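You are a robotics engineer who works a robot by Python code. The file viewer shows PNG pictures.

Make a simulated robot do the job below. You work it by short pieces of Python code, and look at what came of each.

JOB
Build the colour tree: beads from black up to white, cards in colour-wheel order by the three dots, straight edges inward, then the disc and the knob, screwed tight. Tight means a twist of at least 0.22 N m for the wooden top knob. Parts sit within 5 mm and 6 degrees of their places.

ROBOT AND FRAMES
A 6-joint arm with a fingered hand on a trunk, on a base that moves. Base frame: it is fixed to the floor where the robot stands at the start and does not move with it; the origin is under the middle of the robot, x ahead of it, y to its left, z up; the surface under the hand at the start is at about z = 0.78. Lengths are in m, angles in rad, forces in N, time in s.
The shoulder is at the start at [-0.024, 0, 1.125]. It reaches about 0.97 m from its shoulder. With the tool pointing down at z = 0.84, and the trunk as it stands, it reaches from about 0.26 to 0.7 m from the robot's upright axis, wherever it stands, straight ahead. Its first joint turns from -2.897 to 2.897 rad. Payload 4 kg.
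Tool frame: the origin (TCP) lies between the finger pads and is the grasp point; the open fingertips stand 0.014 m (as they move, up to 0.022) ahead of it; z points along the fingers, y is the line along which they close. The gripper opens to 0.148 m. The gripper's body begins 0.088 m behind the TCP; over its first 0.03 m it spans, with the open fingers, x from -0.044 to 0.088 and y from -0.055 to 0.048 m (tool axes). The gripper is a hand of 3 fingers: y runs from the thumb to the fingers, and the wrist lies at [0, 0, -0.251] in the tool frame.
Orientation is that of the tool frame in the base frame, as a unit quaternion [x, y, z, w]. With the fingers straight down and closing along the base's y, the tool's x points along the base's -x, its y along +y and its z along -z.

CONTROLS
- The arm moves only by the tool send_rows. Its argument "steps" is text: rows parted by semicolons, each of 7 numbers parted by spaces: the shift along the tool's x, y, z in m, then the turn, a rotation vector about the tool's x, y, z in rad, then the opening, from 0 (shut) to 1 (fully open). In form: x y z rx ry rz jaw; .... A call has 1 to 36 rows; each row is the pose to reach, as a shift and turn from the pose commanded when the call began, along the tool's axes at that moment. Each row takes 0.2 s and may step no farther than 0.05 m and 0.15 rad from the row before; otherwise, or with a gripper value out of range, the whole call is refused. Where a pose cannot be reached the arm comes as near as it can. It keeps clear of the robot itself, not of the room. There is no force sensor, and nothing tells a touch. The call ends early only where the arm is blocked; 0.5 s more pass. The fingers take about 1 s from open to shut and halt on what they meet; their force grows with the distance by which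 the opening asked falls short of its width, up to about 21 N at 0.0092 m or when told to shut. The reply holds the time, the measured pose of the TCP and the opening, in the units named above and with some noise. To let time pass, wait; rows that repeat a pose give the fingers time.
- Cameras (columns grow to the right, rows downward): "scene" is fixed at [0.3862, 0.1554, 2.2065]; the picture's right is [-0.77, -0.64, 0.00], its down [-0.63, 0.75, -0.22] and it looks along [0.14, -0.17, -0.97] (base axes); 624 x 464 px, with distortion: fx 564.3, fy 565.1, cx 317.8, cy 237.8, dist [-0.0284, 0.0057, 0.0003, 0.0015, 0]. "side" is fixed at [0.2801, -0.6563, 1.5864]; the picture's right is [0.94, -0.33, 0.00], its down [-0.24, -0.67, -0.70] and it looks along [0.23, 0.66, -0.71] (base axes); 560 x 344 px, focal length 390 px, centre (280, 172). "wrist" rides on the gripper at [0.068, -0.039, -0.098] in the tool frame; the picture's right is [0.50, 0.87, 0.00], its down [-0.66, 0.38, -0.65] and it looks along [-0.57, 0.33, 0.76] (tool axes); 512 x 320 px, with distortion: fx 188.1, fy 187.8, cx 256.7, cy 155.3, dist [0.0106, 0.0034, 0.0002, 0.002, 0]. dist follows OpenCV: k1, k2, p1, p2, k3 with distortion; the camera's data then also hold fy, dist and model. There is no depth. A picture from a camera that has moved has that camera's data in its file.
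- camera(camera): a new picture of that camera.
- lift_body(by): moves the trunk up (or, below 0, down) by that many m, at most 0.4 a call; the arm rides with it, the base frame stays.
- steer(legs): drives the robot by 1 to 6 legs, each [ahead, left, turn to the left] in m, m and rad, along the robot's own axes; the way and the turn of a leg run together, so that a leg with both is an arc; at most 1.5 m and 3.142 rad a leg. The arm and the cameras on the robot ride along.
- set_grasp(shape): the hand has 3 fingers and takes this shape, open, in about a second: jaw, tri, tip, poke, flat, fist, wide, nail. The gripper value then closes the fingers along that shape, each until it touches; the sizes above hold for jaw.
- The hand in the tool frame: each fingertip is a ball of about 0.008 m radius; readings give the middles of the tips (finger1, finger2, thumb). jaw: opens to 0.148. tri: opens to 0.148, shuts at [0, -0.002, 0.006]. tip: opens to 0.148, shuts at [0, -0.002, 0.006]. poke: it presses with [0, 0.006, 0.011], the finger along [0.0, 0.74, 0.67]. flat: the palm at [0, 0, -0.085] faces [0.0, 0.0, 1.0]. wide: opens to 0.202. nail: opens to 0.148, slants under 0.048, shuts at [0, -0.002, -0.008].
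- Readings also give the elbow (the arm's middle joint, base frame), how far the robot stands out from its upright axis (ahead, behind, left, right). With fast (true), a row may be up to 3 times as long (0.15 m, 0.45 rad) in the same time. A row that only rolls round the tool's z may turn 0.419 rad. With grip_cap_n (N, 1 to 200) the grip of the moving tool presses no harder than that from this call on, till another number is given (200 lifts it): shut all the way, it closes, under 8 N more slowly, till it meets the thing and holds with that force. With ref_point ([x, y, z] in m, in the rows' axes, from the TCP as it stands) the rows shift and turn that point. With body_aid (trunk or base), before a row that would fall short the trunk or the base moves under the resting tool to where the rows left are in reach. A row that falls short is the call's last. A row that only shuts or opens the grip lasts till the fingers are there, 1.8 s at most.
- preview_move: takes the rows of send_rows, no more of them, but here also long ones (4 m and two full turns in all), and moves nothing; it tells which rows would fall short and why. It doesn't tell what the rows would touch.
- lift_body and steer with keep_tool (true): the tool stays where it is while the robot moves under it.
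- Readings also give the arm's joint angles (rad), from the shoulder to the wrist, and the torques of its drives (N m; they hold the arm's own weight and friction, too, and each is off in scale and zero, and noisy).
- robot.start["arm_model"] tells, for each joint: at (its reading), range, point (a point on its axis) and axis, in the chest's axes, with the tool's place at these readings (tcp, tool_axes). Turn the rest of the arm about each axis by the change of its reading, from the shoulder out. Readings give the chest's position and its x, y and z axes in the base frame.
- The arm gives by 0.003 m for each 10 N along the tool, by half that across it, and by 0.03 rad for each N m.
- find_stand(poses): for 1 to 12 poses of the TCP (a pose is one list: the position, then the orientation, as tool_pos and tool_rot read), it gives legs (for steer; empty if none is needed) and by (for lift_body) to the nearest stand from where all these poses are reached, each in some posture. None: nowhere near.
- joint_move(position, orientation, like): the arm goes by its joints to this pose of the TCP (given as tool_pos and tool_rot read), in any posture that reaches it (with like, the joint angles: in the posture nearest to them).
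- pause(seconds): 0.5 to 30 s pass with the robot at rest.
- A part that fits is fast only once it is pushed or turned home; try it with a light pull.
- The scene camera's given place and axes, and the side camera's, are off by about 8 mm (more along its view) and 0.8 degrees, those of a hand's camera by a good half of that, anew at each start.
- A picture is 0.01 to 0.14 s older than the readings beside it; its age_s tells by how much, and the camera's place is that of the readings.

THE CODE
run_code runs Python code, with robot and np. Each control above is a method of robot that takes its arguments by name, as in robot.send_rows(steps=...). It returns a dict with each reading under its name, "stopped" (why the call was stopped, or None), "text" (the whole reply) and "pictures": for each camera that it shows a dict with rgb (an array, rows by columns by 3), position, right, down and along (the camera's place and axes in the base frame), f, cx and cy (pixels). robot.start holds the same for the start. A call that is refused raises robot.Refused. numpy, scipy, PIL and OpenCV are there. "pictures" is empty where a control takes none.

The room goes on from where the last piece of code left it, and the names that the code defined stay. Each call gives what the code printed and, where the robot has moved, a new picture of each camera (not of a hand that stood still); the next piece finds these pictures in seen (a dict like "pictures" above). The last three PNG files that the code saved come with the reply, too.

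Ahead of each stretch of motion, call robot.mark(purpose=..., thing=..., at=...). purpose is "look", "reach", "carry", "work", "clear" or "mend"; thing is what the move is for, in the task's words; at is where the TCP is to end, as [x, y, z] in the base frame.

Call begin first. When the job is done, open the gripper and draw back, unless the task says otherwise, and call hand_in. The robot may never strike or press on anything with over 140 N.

Request:
begin()

```text
The code runs in /workdir/runs/start0.
time: 0.0
tool_pos: [0.3453, -0.019, 1.0426]
tool_rot: [0.0, 1.0, 0.0, 0.0]
grip_width: 0.148
shape: jaw
fingertips: [[0.071, 0.0412, 0.0062], [-0.0707, 0.0414, 0.0066], [-0.0005, -0.0823, 0.0064]]
joint angles: [0.054, -0.007, 0.0, 2.162, 0.009, 0.853, -1.632]
joint torques: [0.44, -9.49, 0.65, -6.3, 0.01, -0.12, 0.04]
elbow: [0.0598, -0.0013, 1.4928]
trunk travel left (down, up): [-0.275, 0.042]
robot x, y, heading: [0.0024, 0.0002, 0.002]
stands out: [0.428, 0.278, 0.354, 0.26]
chest position: [-0.0534, 0.0008, 1.1292]
chest axes: [[0.9912, 0.0, -0.1322], [0.0, 1.0, 0.0], [0.1322, 0.0, 0.9912]]
at 0 s; pictures: scene, wrist, side
```

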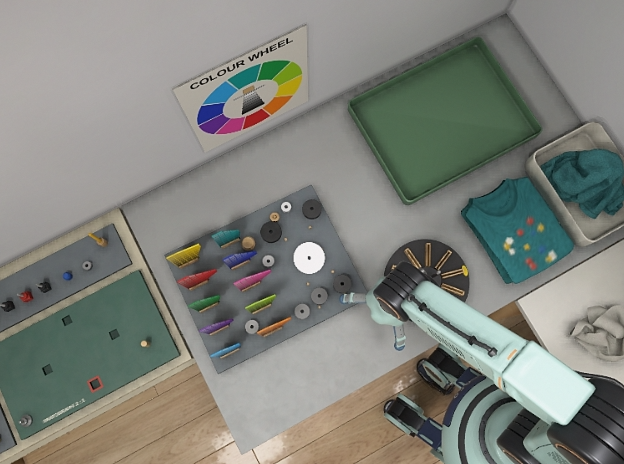

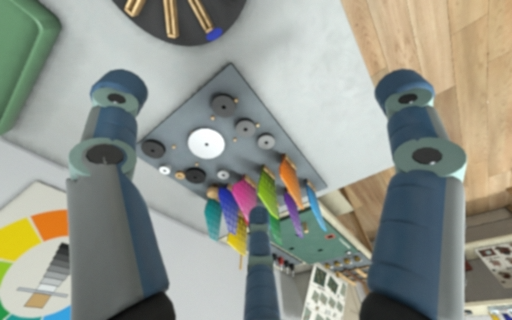

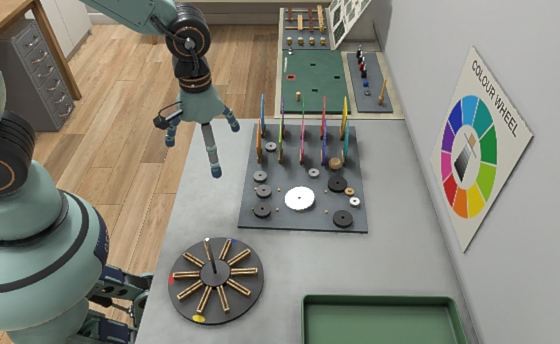

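```python
import numpy as np, cv2, os, json
from PIL import Image
print(os.getcwd())
S=robot.start
print(S.keys())
for k,v in S.items():
    if k not in('pictures',): print(k, v)
P0=S['pictures']
for c,p in P0.items():
    print(c,{k:v for k,v in p.items() if k!='rgb'})
def crop(p,x0,y0,x1,y1,s,name):
    im=p['rgb'] if isinstance(p,dict) else p
    im=np.asarray(im)[y0:y1,x0:x1]
    im=cv2.resize(im,None,fx=s,fy=s,interpolation=cv2.INTER_CUBIC)
    Image.fromarray(im).save(name)
crop(P0['scene'],150,170,390,390,5,'a.png')
crop(P0['side'],150,80,390,340,5,'b.png')
crop(P0['scene'],160,10,330,170,6,'c.png')
```

```text
/workdir/runs/start0
dict_keys(['stopped', 'text', 'time', 'tool_pos', 'tool_rot', 'grip_width', 'shape', 'fingertips', 'joint angles', 'joint torques', 'elbow', 'trunk travel left (down, up)', 'robot x, y, heading', 'stands out', 'chest position', 'chest axes', 'pictures', 'arm_model'])
stopped None
text time: 0.0
tool_pos: [0.3453, -0.019, 1.0426]
tool_rot: [0.0, 1.0, 0.0, 0.0]
grip_width: 0.148
shape: jaw
fingertips: [[0.071, 0.0412, 0.0062], [-0.0707, 0.0414, 0.0066], [-0.0005, -0.0823, 0.0064]]
joint angles: [0.054, -0.007, 0.0, 2.162, 0.009, 0.853, -1.632]
joint torques: [0.44, -9.49, 0.65, -6.3, 0.01, -0.12, 0.04]
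elbow: [0.0598, -0.0013, 1.4928]
trunk travel left (down, up): [-0.275, 0.042]
robot x, y, heading: [0.0024, 0.0002, 0.002]
stands out: [0.428, 0.278, 0.354, 0.26]
chest position: [-0.0534, 0.0008, 1.1292]
chest axes: [[0.9912, 0.0, -0.1322], [0.0, 1.0, 0.0], [0.1322, 0.0, 0.9912]]
time 0.0
tool_pos [0.3453, -0.019, 1.0426]
tool_rot [0.0, 1.0, 0.0, 0.0]
grip_width 0.148
shape jaw
fingertips [[0.071, 0.0412, 0.0062], [-0.0707, 0.0414, 0.0066], [-0.0005, -0.0823, 0.0064]]
joint angles [0.054, -0.007, 0.0, 2.162, 0.009, 0.853, -1.632]
joint torques [0.44, -9.49, 0.65, -6.3, 0.01, -0.12, 0.04]
elbow [0.0598, -0.0013, 1.4928]
trunk travel left (down, up) [-0.275, 0.042]
robot x, y, heading [0.0024, 0.0002, 0.002]
stands out [0.428, 0.278, 0.354, 0.26]
chest position [-0.0534, 0.0008, 1.1292]
chest axes [[0.9912, 0.0, -0.1322], [0.0, 1.0, 0.0], [0.1322, 0.0, 0.9912]]
arm_model {'at': [0.05445, -0.00681, 0.0, 2.16299, 0.0096, 0.85277, -1.63101], 'range': [[-2.86234, 2.86234], [-1.46608, 2.05949], [0.0, 0.0], [0.03491, 2.56563], [-2.86234, 2.86234], [-2.00713, 2.00713], [-3.00197, 3.00197]], 'point': [[0.03, 0.0, -0.1675], [0.03, 0.0, 0.0], [0.0292, 0.0, 0.1123], [0.0655, -0.0019, 0.3746], [0.1785, -0.0081, 0.3452], [0.374, -0.0188, 0.2154], [0.3833, -0.0188, 0.146]], 'axis': [[0.0, 0.0, -1.0], [0.0545, 0.9985, 0.0], [0.0, 0.0, 0.0], [0.0545, 0.9985, 0.0], [0.8322, -0.0454, -0.5526], [0.0597, 0.9982, 0.008], [0.1323, 0.0, -0.9912]], 'slides': [False, False, False, False, False, False, False], 'tcp': [0.4072, -0.0188, -0.0331], 'tool_axes': [[-0.9912, 0.0, -0.1323], [0.0, 1.0, 0.0], [0.1323, 0.0, -0.9912]]}
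scene {'position': array([0.3862, 0.1554, 2.2065]), 'right': array([-0.7658, -0.643 ,  0.    ]), 'down': array([-0.6267,  0.7464, -0.224 ]), 'along': array([ 0.1441, -0.1716, -0.9746]), 'f': 564.3, 'cx': 317.8, 'cy': 237.8, 'fy': 565.1, 'dist': array([-0.0284,  0.0057,  0.0003,  0.0015,  0.    ]), 'model': 'radial', 'age_s': 0.053}
wrist {'position': array([ 0.2757, -0.0569,  1.1398]), 'right': array([-4.996e-01,  8.662e-01,  3.000e-04]), 'down': array([0.6551, 0.3776, 0.6544]), 'along': array([ 0.5667,  0.3272, -0.7562]), 'f': 188.1, 'cx': 256.7, 'cy': 155.3, 'fy': 187.8, 'dist': array([0.0106, 0.0034, 0.0002, 0.002 , 0.    ]), 'model': 'radial', 'age_s': 0.037}
side {'position': array([ 0.2801, -0.6563,  1.5864]), 'right': array([ 0.9431, -0.3326,  0.    ]), 'down': array([-0.2363, -0.6701, -0.7037]), 'along': array([ 0.234 ,  0.6636, -0.7105]), 'f': 389.9, 'cx': 280.0, 'cy': 172.0, 'age_s': 0.038}
at 0 s; pictures: a.png, b.png, c.png
```

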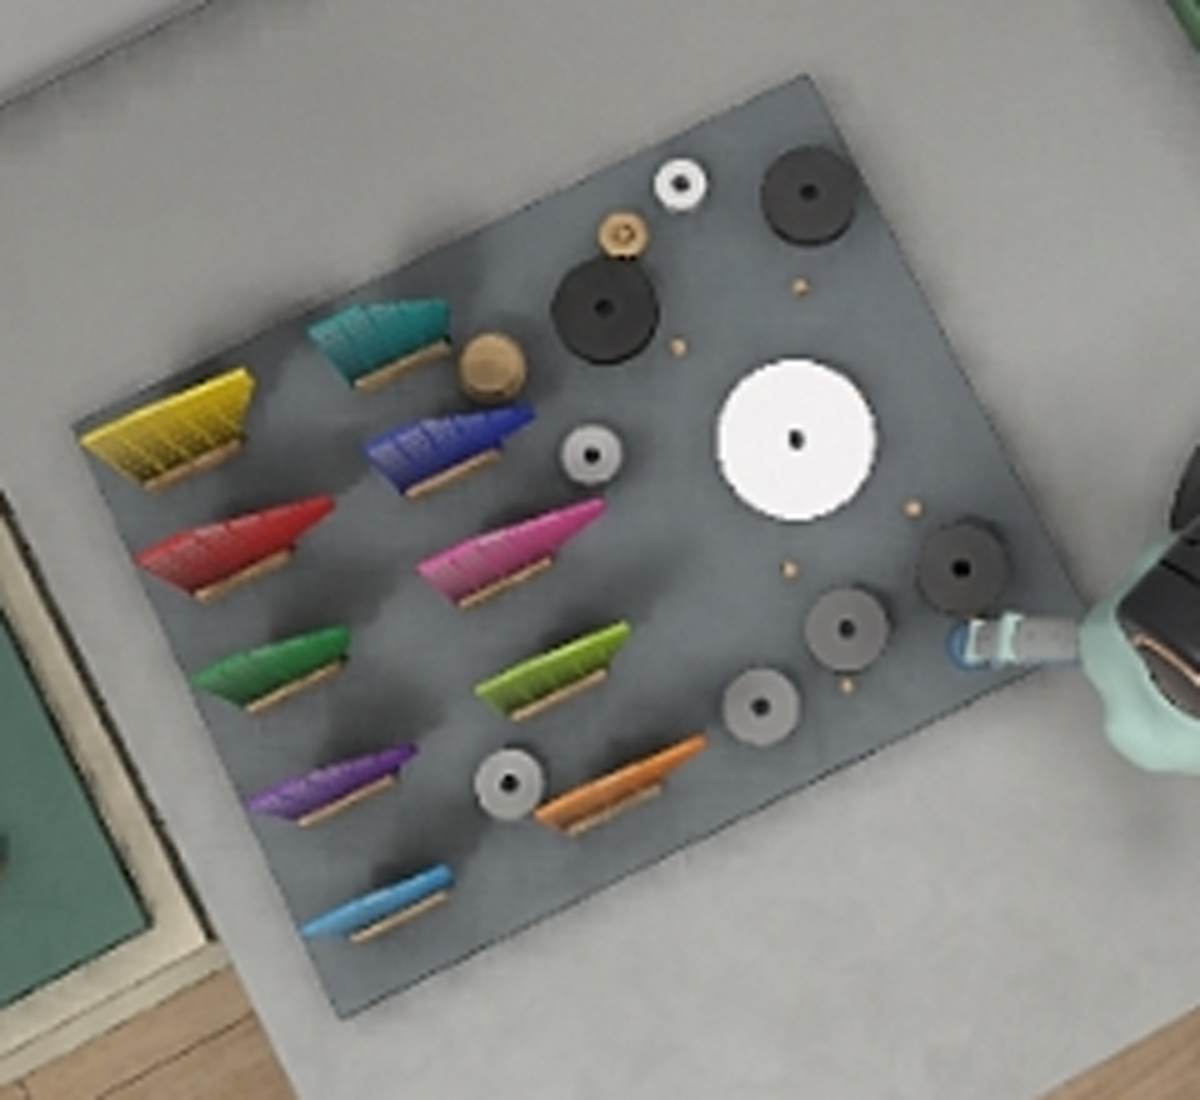

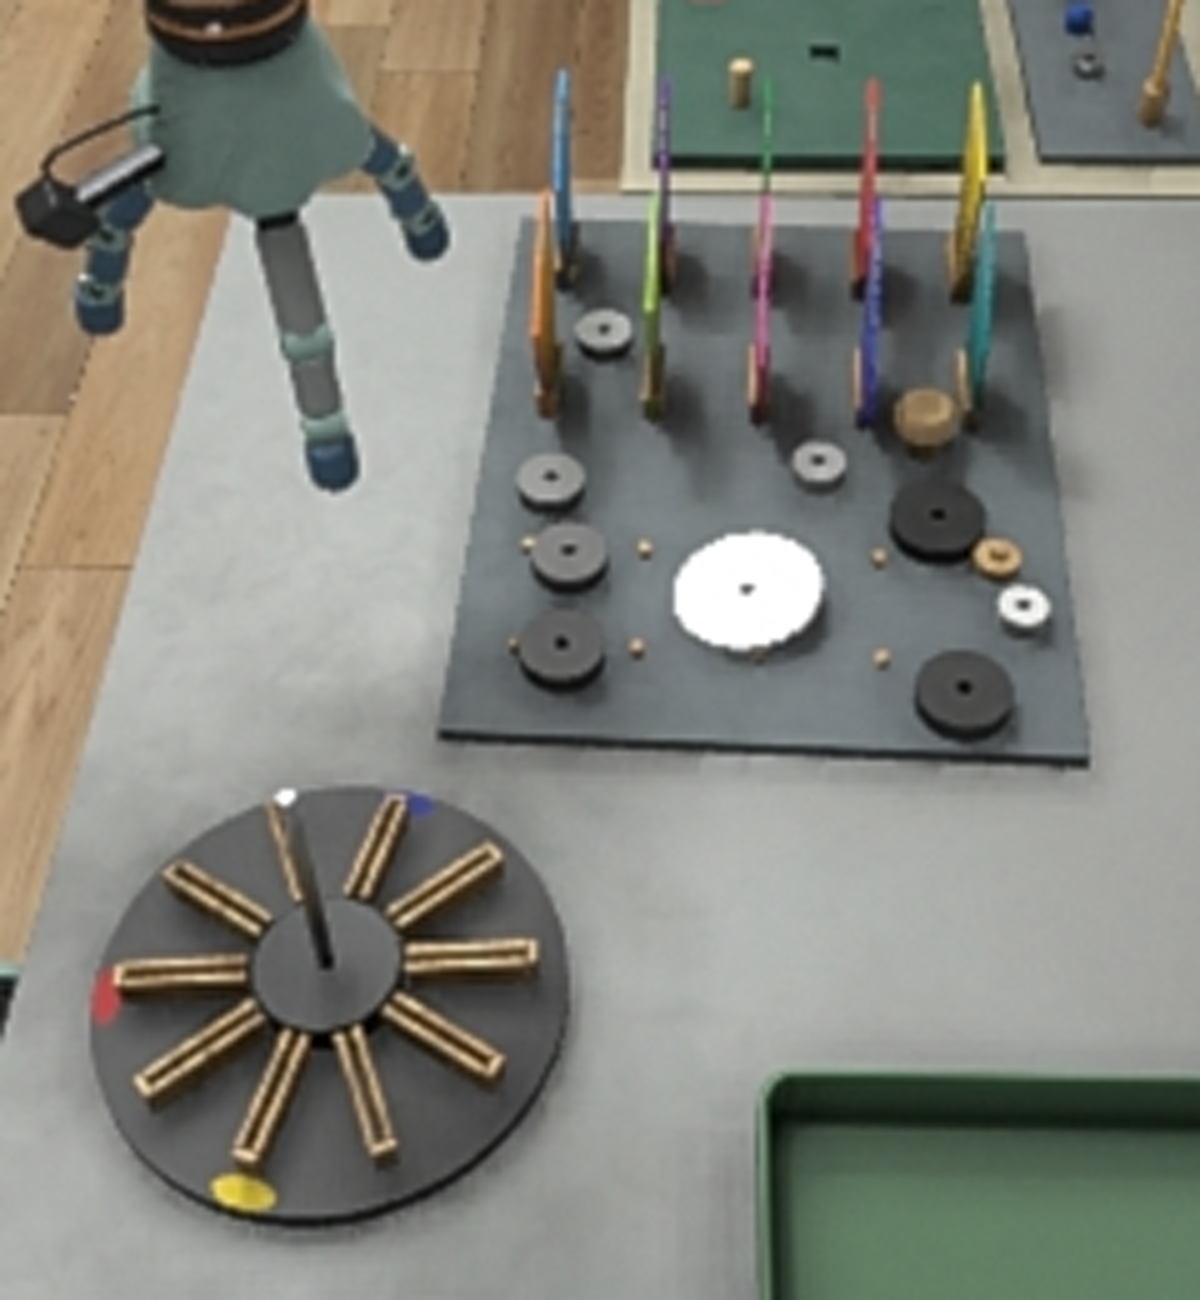

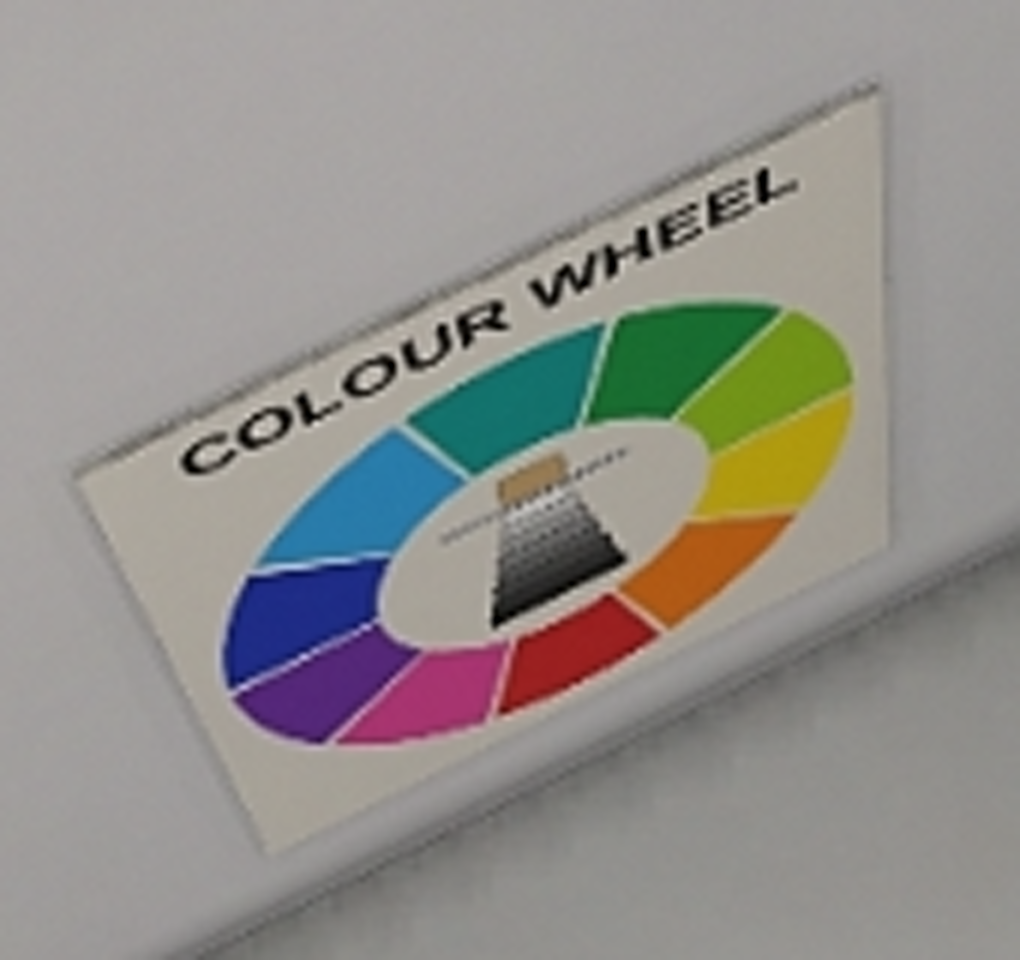

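```python
def avg(cam,n=8):
    ims=[];
    for i in range(n):
        r=robot.camera(camera=cam); p=r['pictures'][cam]; ims.append(p['rgb'].astype(np.float32))
    q=dict(p); q['rgb']=np.clip(np.mean(ims,0),0,255).astype(np.uint8); q['f32']=np.mean(ims,0); q['r']=r
    return q
A0={c:avg(c) for c in ['scene','side','wrist']}
print(A0['wrist']['r']['time'], A0['wrist']['r']['tool_pos'])
def crop(p,x0,y0,x1,y1,s,name,gamma=1.0):
    im=p['rgb'] if isinstance(p,dict) else p
    im=np.asarray(im)[y0:y1,x0:x1]
    im=cv2.resize(im,None,fx=s,fy=s,interpolation=cv2.INTER_LANCZOS4)
    if gamma!=1: im=(255*(im/255.)**gamma).astype(np.uint8)
    Image.fromarray(im).save(name)
crop(A0['wrist'],100,0,360,290,4,'a.png')
crop(A0['side'],235,140,375,240,9,'b.png',0.8)
crop(A0['scene'],235,180,365,330,8,'c.png',0.8)
```

```text
Traceback (most recent call last):
  File "code2", line 9, in <module>
    print(A0['wrist']['r']['time'], A0['wrist']['r']['tool_pos'])
          ~~~~~~~~~~~~~~~~^^^^^^^^
KeyError: 'time'
at 0 s; pictures: none, as the robot has not moved
```

```python
print(A0['wrist']['r'].keys(), A0['wrist']['r']['text'])
def crop(p,x0,y0,x1,y1,s,name,gamma=1.0):
    im=p['rgb'] if isinstance(p,dict) else p
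    im=np.asarray(im)[y0:y1,x0:x1]
    im=cv2.resize(im,None,fx=s,fy=s,interpolation=cv2.INTER_LANCZOS4)
    if gamma!=1: im=(255*(im/255.)**gamma).astype(np.uint8)
    Image.fromarray(im).save(name)
crop(A0['wrist'],100,0,360,290,4,'a.png')
crop(A0['side'],235,140,375,240,9,'b.png',0.8)
crop(A0['scene'],235,180,365,330,8,'c.png',0.8)
```

```text
dict_keys(['stopped', 'text', 'taken', 'pictures']) taken
at 0 s; pictures: a.png, b.png, c.png
```

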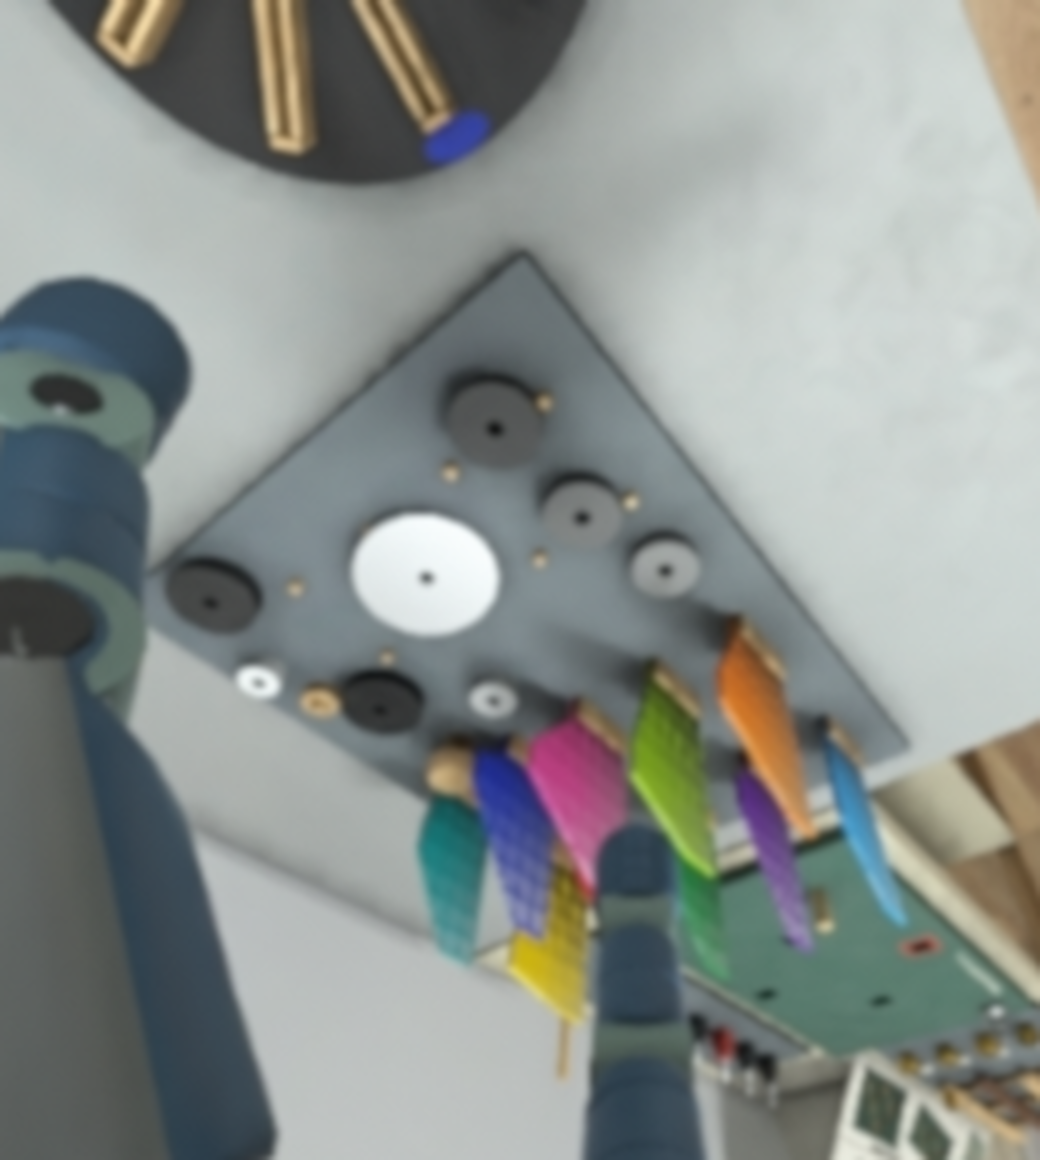

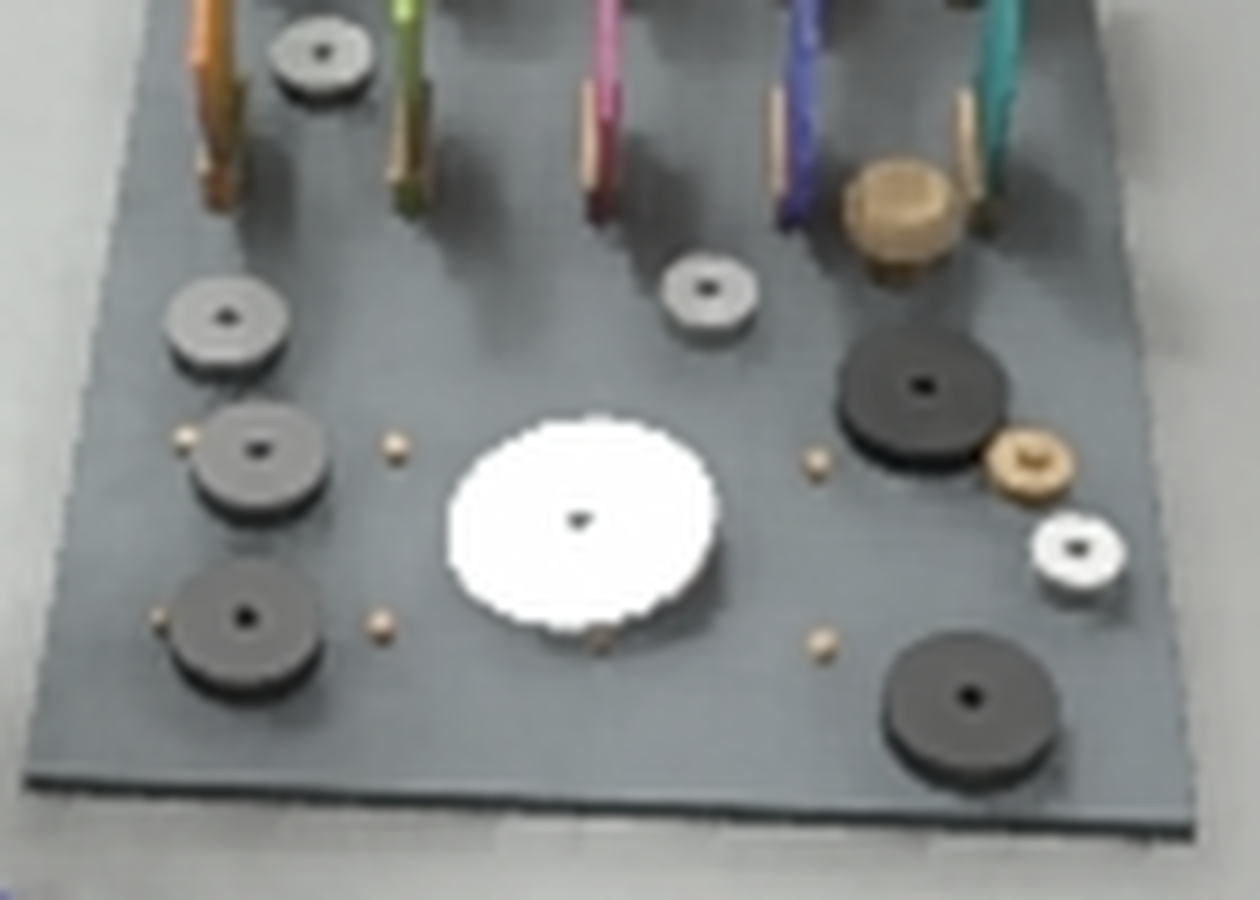

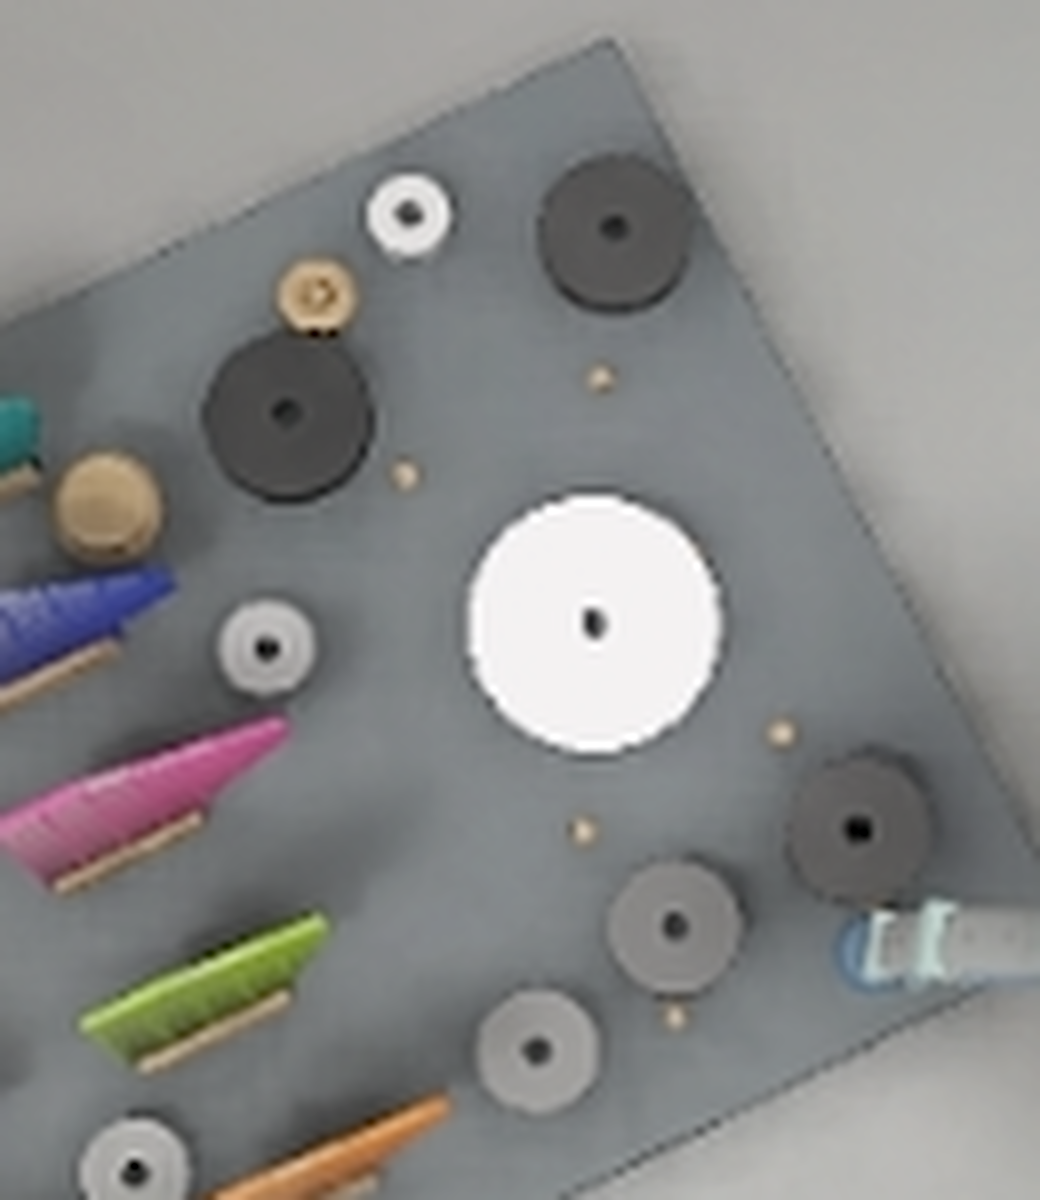

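```python
from scipy.spatial.transform import Rotation as Rot
from scipy.optimize import least_squares
np.set_printoptions(precision=4,suppress=True,linewidth=150)
def camK(p):
    return np.array([[p['f'],0,p['cx']],[0,p.get('fy',p['f']),p['cy']],[0,0,1.]]), np.array(p.get('dist',np.zeros(5)),float)
def camR(p):
    R=np.array([p['right'],p['down'],p['along']],float).T
    u,s,vt=np.linalg.svd(R); return u@vt
def proj(p,X):
    X=np.atleast_2d(np.array(X,float)); K,d=camK(p)
    Xc=(X-p['position'])@camR(p)
    x=Xc[:,0]/Xc[:,2]; y=Xc[:,1]/Xc[:,2]; r2=x*x+y*y
    k=1+d[0]*r2+d[1]*r2**2+d[4]*r2**3
    xd=x*k+2*d[2]*x*y+d[3]*(r2+2*x*x); yd=y*k+d[2]*(r2+2*y*y)+2*d[3]*x*y
    return np.stack([K[0,0]*xd+K[0,2],K[1,1]*yd+K[1,2]],1)
def ray(p,uv):
    K,d=camK(p); uv=np.array(uv,float).reshape(-1,1,2)
    n=cv2.undistortPointsIter(uv,K,d,None,None,(3,50,1e-9)).reshape(-1,2)
    v=np.c_[n,np.ones(len(n))]@camR(p).T
    return v/np.linalg.norm(v,axis=1,keepdims=True)
def onz(p,uv,z):
    v=ray(p,uv); t=(z-p['position'][2])/v[:,2]; return p['position']+v*t[:,None]
def tri(obs):
    A=np.zeros((3,3));b=np.zeros(3)
    for p,uv in obs:
        v=ray(p,uv)[0]; M=np.eye(3)-np.outer(v,v); A+=M; b+=M@p['position']
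    X=np.linalg.solve(A,b)
    return X,[ (proj(p,X)[0]-np.array(uv)).round(1) for p,uv in obs]
def un(x,y,x0,y0,s): return ((x+.5)/s-.5+x0,(y+.5)/s-.5+y0)
sc=lambda x,y:un(x,y,235,180,8); sd=lambda x,y:un(x,y,235,140,9); wr=lambda x,y:un(x,y,100,0,4)
pts={
'b1':(sc(287,411),sd(922,385),wr(380,709)),
'b2':(sc(614,227),sd(970,696),wr(211,602)),
'b3':(sc(858,829),sd(246,617),wr(494,428)),
'b4':(sc(674,926),sd(259,450),wr(582,517)),
'b5':(sc(537,1050),sd(227,317),wr(665,570)),
'b6':(sc(134,1172),sd(322,51),None),
'b7':(sc(266,649),sd(708,288),wr(493,700)),
'b8':(sc(409,213),sd(1077,548),wr(258,682)),
'disc':(sc(594,623),sd(578,520),wr(426,577)),
'tan':(sc(317,294),sd(1032,459),wr(320,702)),
'p1':(sc(600,378),sd(822,644),wr(296,588)),
'p2':(sc(405,475),sd(817,462),wr(387,657)),
'p3':(sc(781,733),sd(381,625),wr(451,472)),
'p4':(sc(583,830),sd(396,446),wr(540,560)),
'p5':(sc(675,1017),sd(186,438),wr(631,501)),
'knob':(sc(104,503),sd(903,196),None),
'c1':(sc(610,38),sd(1194,824),None),
'c2':(None,sd(27,774),wr(524,254)),
}
for k,v in pts.items():
    o=[(A0[c],u) for c,u in zip(['scene','side','wrist'],v) if u is not None]
    print(k,*tri(o), '| sc+sd', tri(o[:2])[0])
crop(A0['side'],160,225,275,335,10,'a.png',0.7)
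crop(A0['scene'],330,225,480,365,8,'b.png',0.7)
crop(A0['side'],150,0,270,190,6,'c.png',0.8)
```

```text
b1 [ 0.6842 -0.0181  0.8014] [array([1.8, 6.3]), array([4.2, 0.3]), array([-2.1,  1.2])] | sc+sd [ 0.683  -0.0223  0.8111]
b2 [ 0.6446 -0.1323  0.8006] [array([1.5, 5.9]), array([4.3, 0.6]), array([-2.3,  1.4])] | sc+sd [ 0.6433 -0.1356  0.8114]
b3 [ 0.4594 -0.034   0.8006] [array([2.2, 5.7]), array([ 3.5, -0.1]), array([-3.2,  1.2])] | sc+sd [ 0.4608 -0.0383  0.8081]
b4 [0.4831 0.0266 0.8013] [array([2.5, 6. ]), array([ 3.5, -0.3]), array([-3.2,  1.1])] | sc+sd [0.4846 0.022  0.8079]
b5 [0.4905 0.083  0.8023] [array([2.7, 6. ]), array([ 3.4, -0.4]), array([-3.,  1.])] | sc+sd [0.4923 0.0785 0.8076]
b6 [0.5613 0.1872 0.8076] [array([3.6, 4.5]), array([ 4.6, -0.9])] | sc+sd [0.5613 0.1872 0.8076]
b7 [0.6384 0.0434 0.8012] [array([2.1, 6.1]), array([3.8, 0.1]), array([-2.1,  1.1])] | sc+sd [0.6382 0.0391 0.8095]
b8 [ 0.6983 -0.0934  0.8012] [array([1.5, 5.9]), array([4.3, 0.5]), array([-1.9,  1.3])] | sc+sd [ 0.6968 -0.0966  0.8113]
disc [ 0.5652 -0.0303  0.7982] [array([2. , 5.9]), array([3.9, 0. ]), array([-2.5,  1.1])] | sc+sd [ 0.5654 -0.0345  0.8065]
tan [ 0.7039 -0.0541  0.7966] [array([1.5, 6.1]), array([4.1, 0.6]), array([-2. ,  1.5])] | sc+sd [ 0.7024 -0.0579  0.8075]
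p1 [ 0.6172 -0.0932  0.7911] [array([1.6, 5.8]), array([4.2, 0.2]), array([-2.3,  1. ])] | sc+sd [ 0.6164 -0.097   0.8006]
p2 [ 0.6442 -0.0286  0.7923] [array([1.7, 5.8]), array([3.9, 0.2]), array([-2.1,  1.1])] | sc+sd [ 0.6435 -0.0325  0.8011]
p3 [ 0.4982 -0.0428  0.7913] [array([2.1, 5.7]), array([ 3.7, -0.1]), array([-2.9,  1. ])] | sc+sd [ 0.4989 -0.0471  0.7992]
p4 [0.5255 0.0215 0.7928] [array([2.2, 6. ]), array([ 3.6, -0.3]), array([-2.9,  0.9])] | sc+sd [0.5264 0.0168 0.7998]
p5 [0.4655 0.0467 0.7931] [array([2.6, 5.7]), array([ 3.4, -0.5]), array([-3.1,  0.9])] | sc+sd [0.4672 0.0424 0.7983]
knob [0.7035 0.039  0.8289] [array([2.9, 4.6]), array([ 4.7, -1. ])] | sc+sd [0.7035 0.039  0.8289]
c1 [ 0.6889 -0.1865  0.7963] [array([2.4, 4.2]), array([ 5.1, -0.9])] | sc+sd [ 0.6889 -0.1865  0.7963]
c2 [ 0.3796 -0.0498  0.7815] [array([ 0.3, -0.2]), array([ 0.1, -0.6])] | sc+sd [ 0.3796 -0.0498  0.7815]
at 0 s; pictures: a.png, b.png, c.png
```

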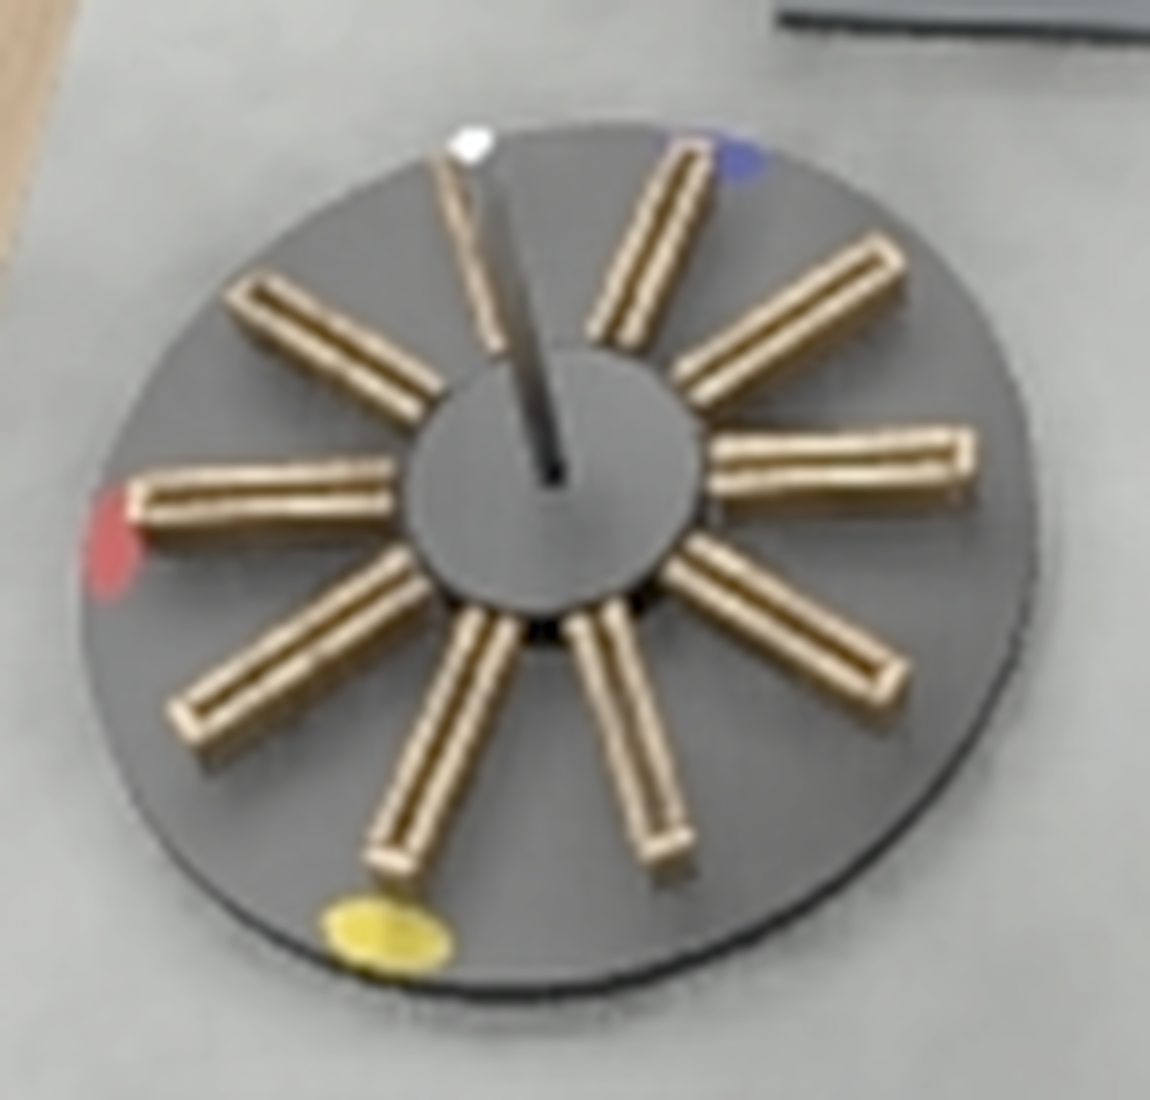

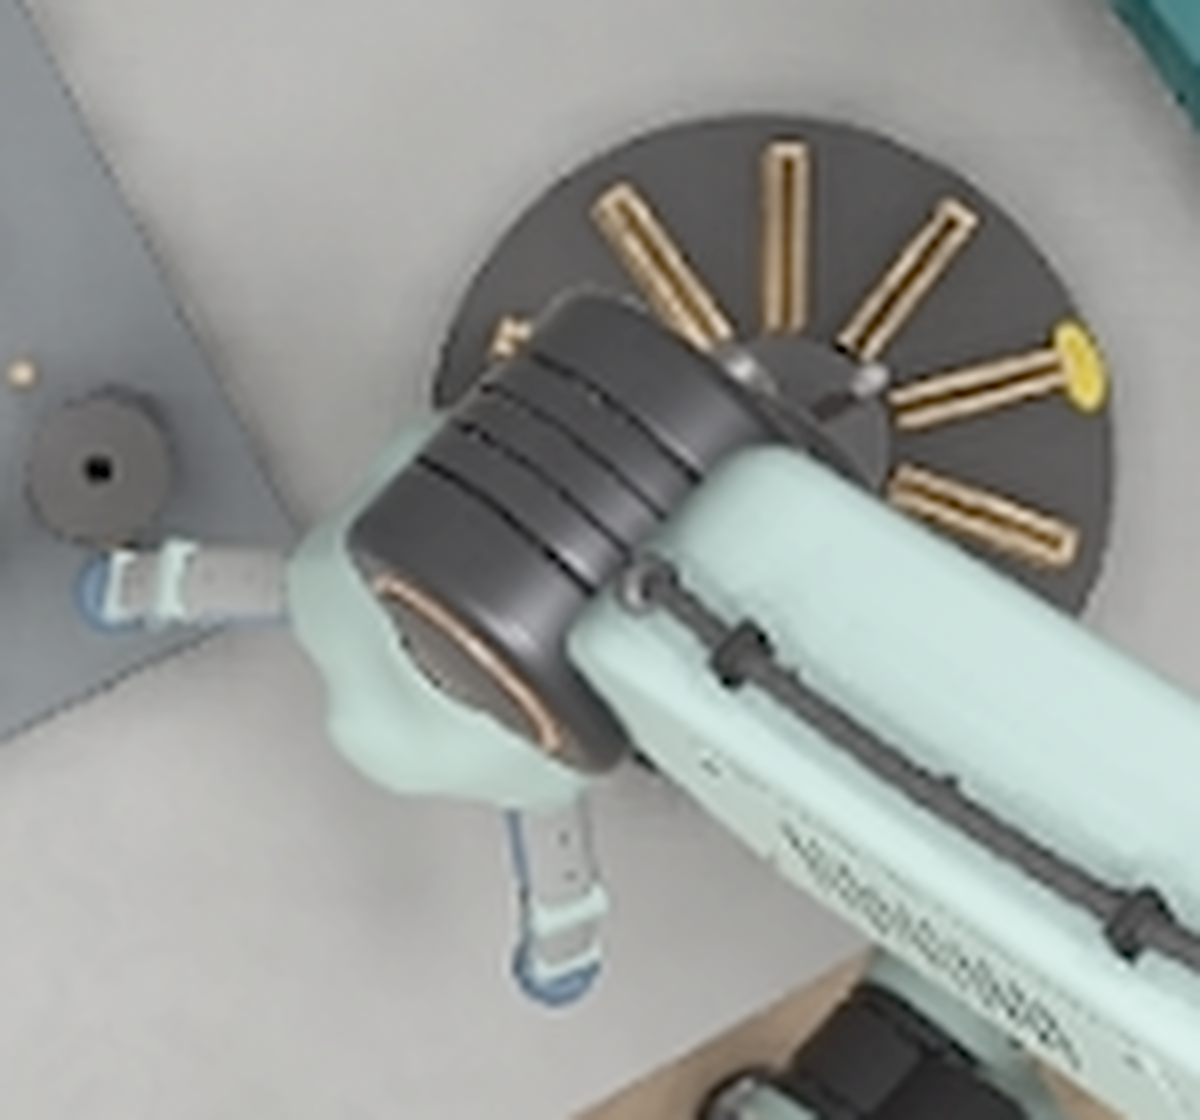

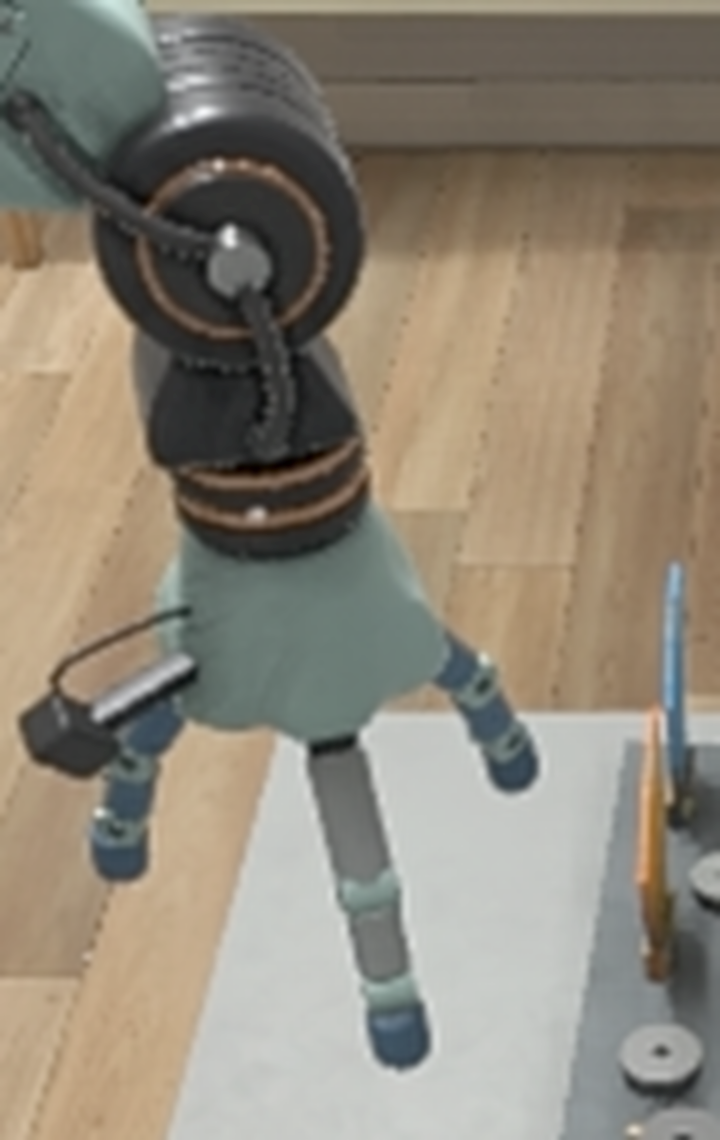

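```python
print(P0['wrist']['position'],A0['wrist']['position'],A0['wrist']['along'],P0['wrist']['along'])
for i in range(3):
    r=robot.camera(camera='wrist'); print(r['pictures']['wrist']['position'],r['pictures']['wrist']['along'],r['pictures']['wrist']['right'])
def gray(p):
    im=p['f32'] if 'f32' in p else p['rgb'].astype(np.float32)
    return im.mean(2)
def blob(p,uv,rad=3,mode='dark',sig=None):
    # fit gaussian blob + plane
    im=p['f32'] if 'f32' in p else p['rgb'].astype(np.float32)
    g={'dark':-im.mean(2),'light':im.mean(2),'tan':im[...,0]}[mode]
    u,v=uv
    for it in range(2):
        x0,y0=int(round(u)),int(round(v)); R=int(np.ceil(rad))+1
        ys,xs=np.mgrid[max(y0-R,0):min(y0+R+1,g.shape[0]),max(x0-R,0):min(x0+R+1,g.shape[1])]
        m=(xs-u)**2+(ys-v)**2<=rad**2+.5; xs=xs[m];ys=ys[m]; z=g[ys,xs]
        def f(q):
            dx=xs-q[0];dy=ys-q[1]
            return q[2]*np.exp(-.5*((dx*q[3]+dy*q[5])**2+(dy*q[4])**2))+q[6]-z
        s0=1/(sig or rad/2.5)
        q=least_squares(f,[u,v,z.max()-z.min(),s0,s0,0,z.min()]).x
        u,v=q[:2]
    return np.array([u,v])
OBS=[]  # (picture key, landmark, uv, sigma)
PIC={'scene0':A0['scene'],'side0':A0['side'],'w0':A0['wrist']}
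for k,v in pts.items():
    for c,u in zip(['scene0','side0','w0'],v):
        if u is None: continue
        if k[0]=='b' or k=='disc':
            w=blob(PIC[c],u,3.0 if k not in('b7','b8') else 2.6); OBS.append((c,k,w,.15))
        elif k[0]=='p':
            w=blob(PIC[c],u,3,'tan'); OBS.append((c,k,w,.4))
        elif k[0]=='c': w=np.array(u); OBS.append((c,k,w,.7))
        else: continue
        print(k,c,w,(w-np.array(u)).round(2))
crop(A0['scene'],155,215,300,380,8,'a.png',0.8)
crop(A0['side'],245,85,370,185,10,'b.png',0.8)
crop(A0['wrist'],190,140,345,290,8,'c.png',0.8)
```

```text
[ 0.2757 -0.0569  1.1398] [ 0.2757 -0.0569  1.1398] [ 0.5667  0.3272 -0.7562] [ 0.5667  0.3272 -0.7562]
[ 0.2757 -0.0569  1.1398] [ 0.5667  0.3272 -0.7562] [-0.4996  0.8662  0.0003]
[ 0.2757 -0.0569  1.1398] [ 0.5667  0.3272 -0.7562] [-0.4996  0.8662  0.0003]
[ 0.2757 -0.0569  1.1398] [ 0.5667  0.3272 -0.7562] [-0.4996  0.8662  0.0003]
b1 scene0 [270.2281 230.9152] [-0.21 -0.02]
b1 side0 [337.1601 182.4494] [0.16 0.12]
b1 w0 [194.5286 176.9488] [-0.1   0.07]
b2 scene0 [311.3261 207.9121] [ 0.01 -0.03]
b2 side0 [342.4034 216.9734] [0.07 0.08]
b2 w0 [152.1294 150.2618] [-0.25  0.14]
b3 scene0 [341.8159 283.2855] [0.  0.1]
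b3 side0 [261.8394 208.1249] [-0.05  0.01]
b3 w0 [223.2853 106.7389] [0.16 0.11]
b4 scene0 [318.9138 295.3209] [0.1  0.01]
b4 side0 [263.2941 189.5082] [-0.04 -0.05]
b4 w0 [245.0484 128.9657] [-0.08  0.09]
b5 scene0 [301.6175 310.8523] [-0.07  0.04]
b5 side0 [259.7947 174.7376] [ 0.02 -0.04]
b5 w0 [265.8417 142.3403] [-0.03  0.22]
b6 scene0 [251.4492 326.3381] [0.14 0.28]
b6 side0 [270.2826 145.3493] [-0.05  0.13]
b7 scene0 [267.8772 260.7743] [0.06 0.09]
b7 side0 [313.1033 171.526 ] [-0.12 -0.03]
b7 w0 [223.2168 174.8508] [0.34 0.23]
b8 scene0 [285.6601 206.2846] [-0.03  0.1 ]
b8 side0 [354.2333 200.4621] [0.01 0.02]
b8 w0 [164.2104 170.3657] [0.09 0.24]
disc scene0 [308.7054 257.4512] [-0.11  0.01]
disc side0 [298.8885 197.338 ] [0.11 0.  ]
disc w0 [206.1684 144.0591] [0.04 0.18]
p1 scene0 [309.4825 226.6676] [-0.08 -0.14]
p1 side0 [325.7133 210.567 ] [-0.18 -0.54]
p1 w0 [173.5107 147.0182] [-0.11  0.39]
p2 scene0 [285.3638 238.9324] [ 0.18 -0.01]
p2 side0 [325.3628 190.4977] [ 0.03 -0.39]
p2 w0 [196.3349 163.6134] [-0.04 -0.26]
p3 scene0 [332.1765 271.117 ] [-0.01 -0.07]
p3 side0 [276.9258 208.2742] [ 0.04 -0.73]
p3 w0 [212.1552 118.3089] [-0.22  0.68]
p4 scene0 [307.4742 283.4168] [0.04 0.1 ]
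p4 side0 [278.4363 188.6105] [-0.12 -0.5 ]
p4 w0 [234.5343 140.1712] [-0.09  0.55]
p5 scene0 [318.9405 306.7746] [0.   0.09]
p5 side0 [255.4708 187.8895] [ 0.25 -0.33]
p5 w0 [257.6087 125.3033] [0.23 0.43]
c1 scene0 [310.8125 184.3125] [0. 0.]
c1 side0 [367.2222 231.1111] [0. 0.]
c2 side0 [237.5556 225.5556] [0. 0.]
c2 w0 [230.625  63.125] [0. 0.]
at 0 s; pictures: a.png, b.png, c.png
```

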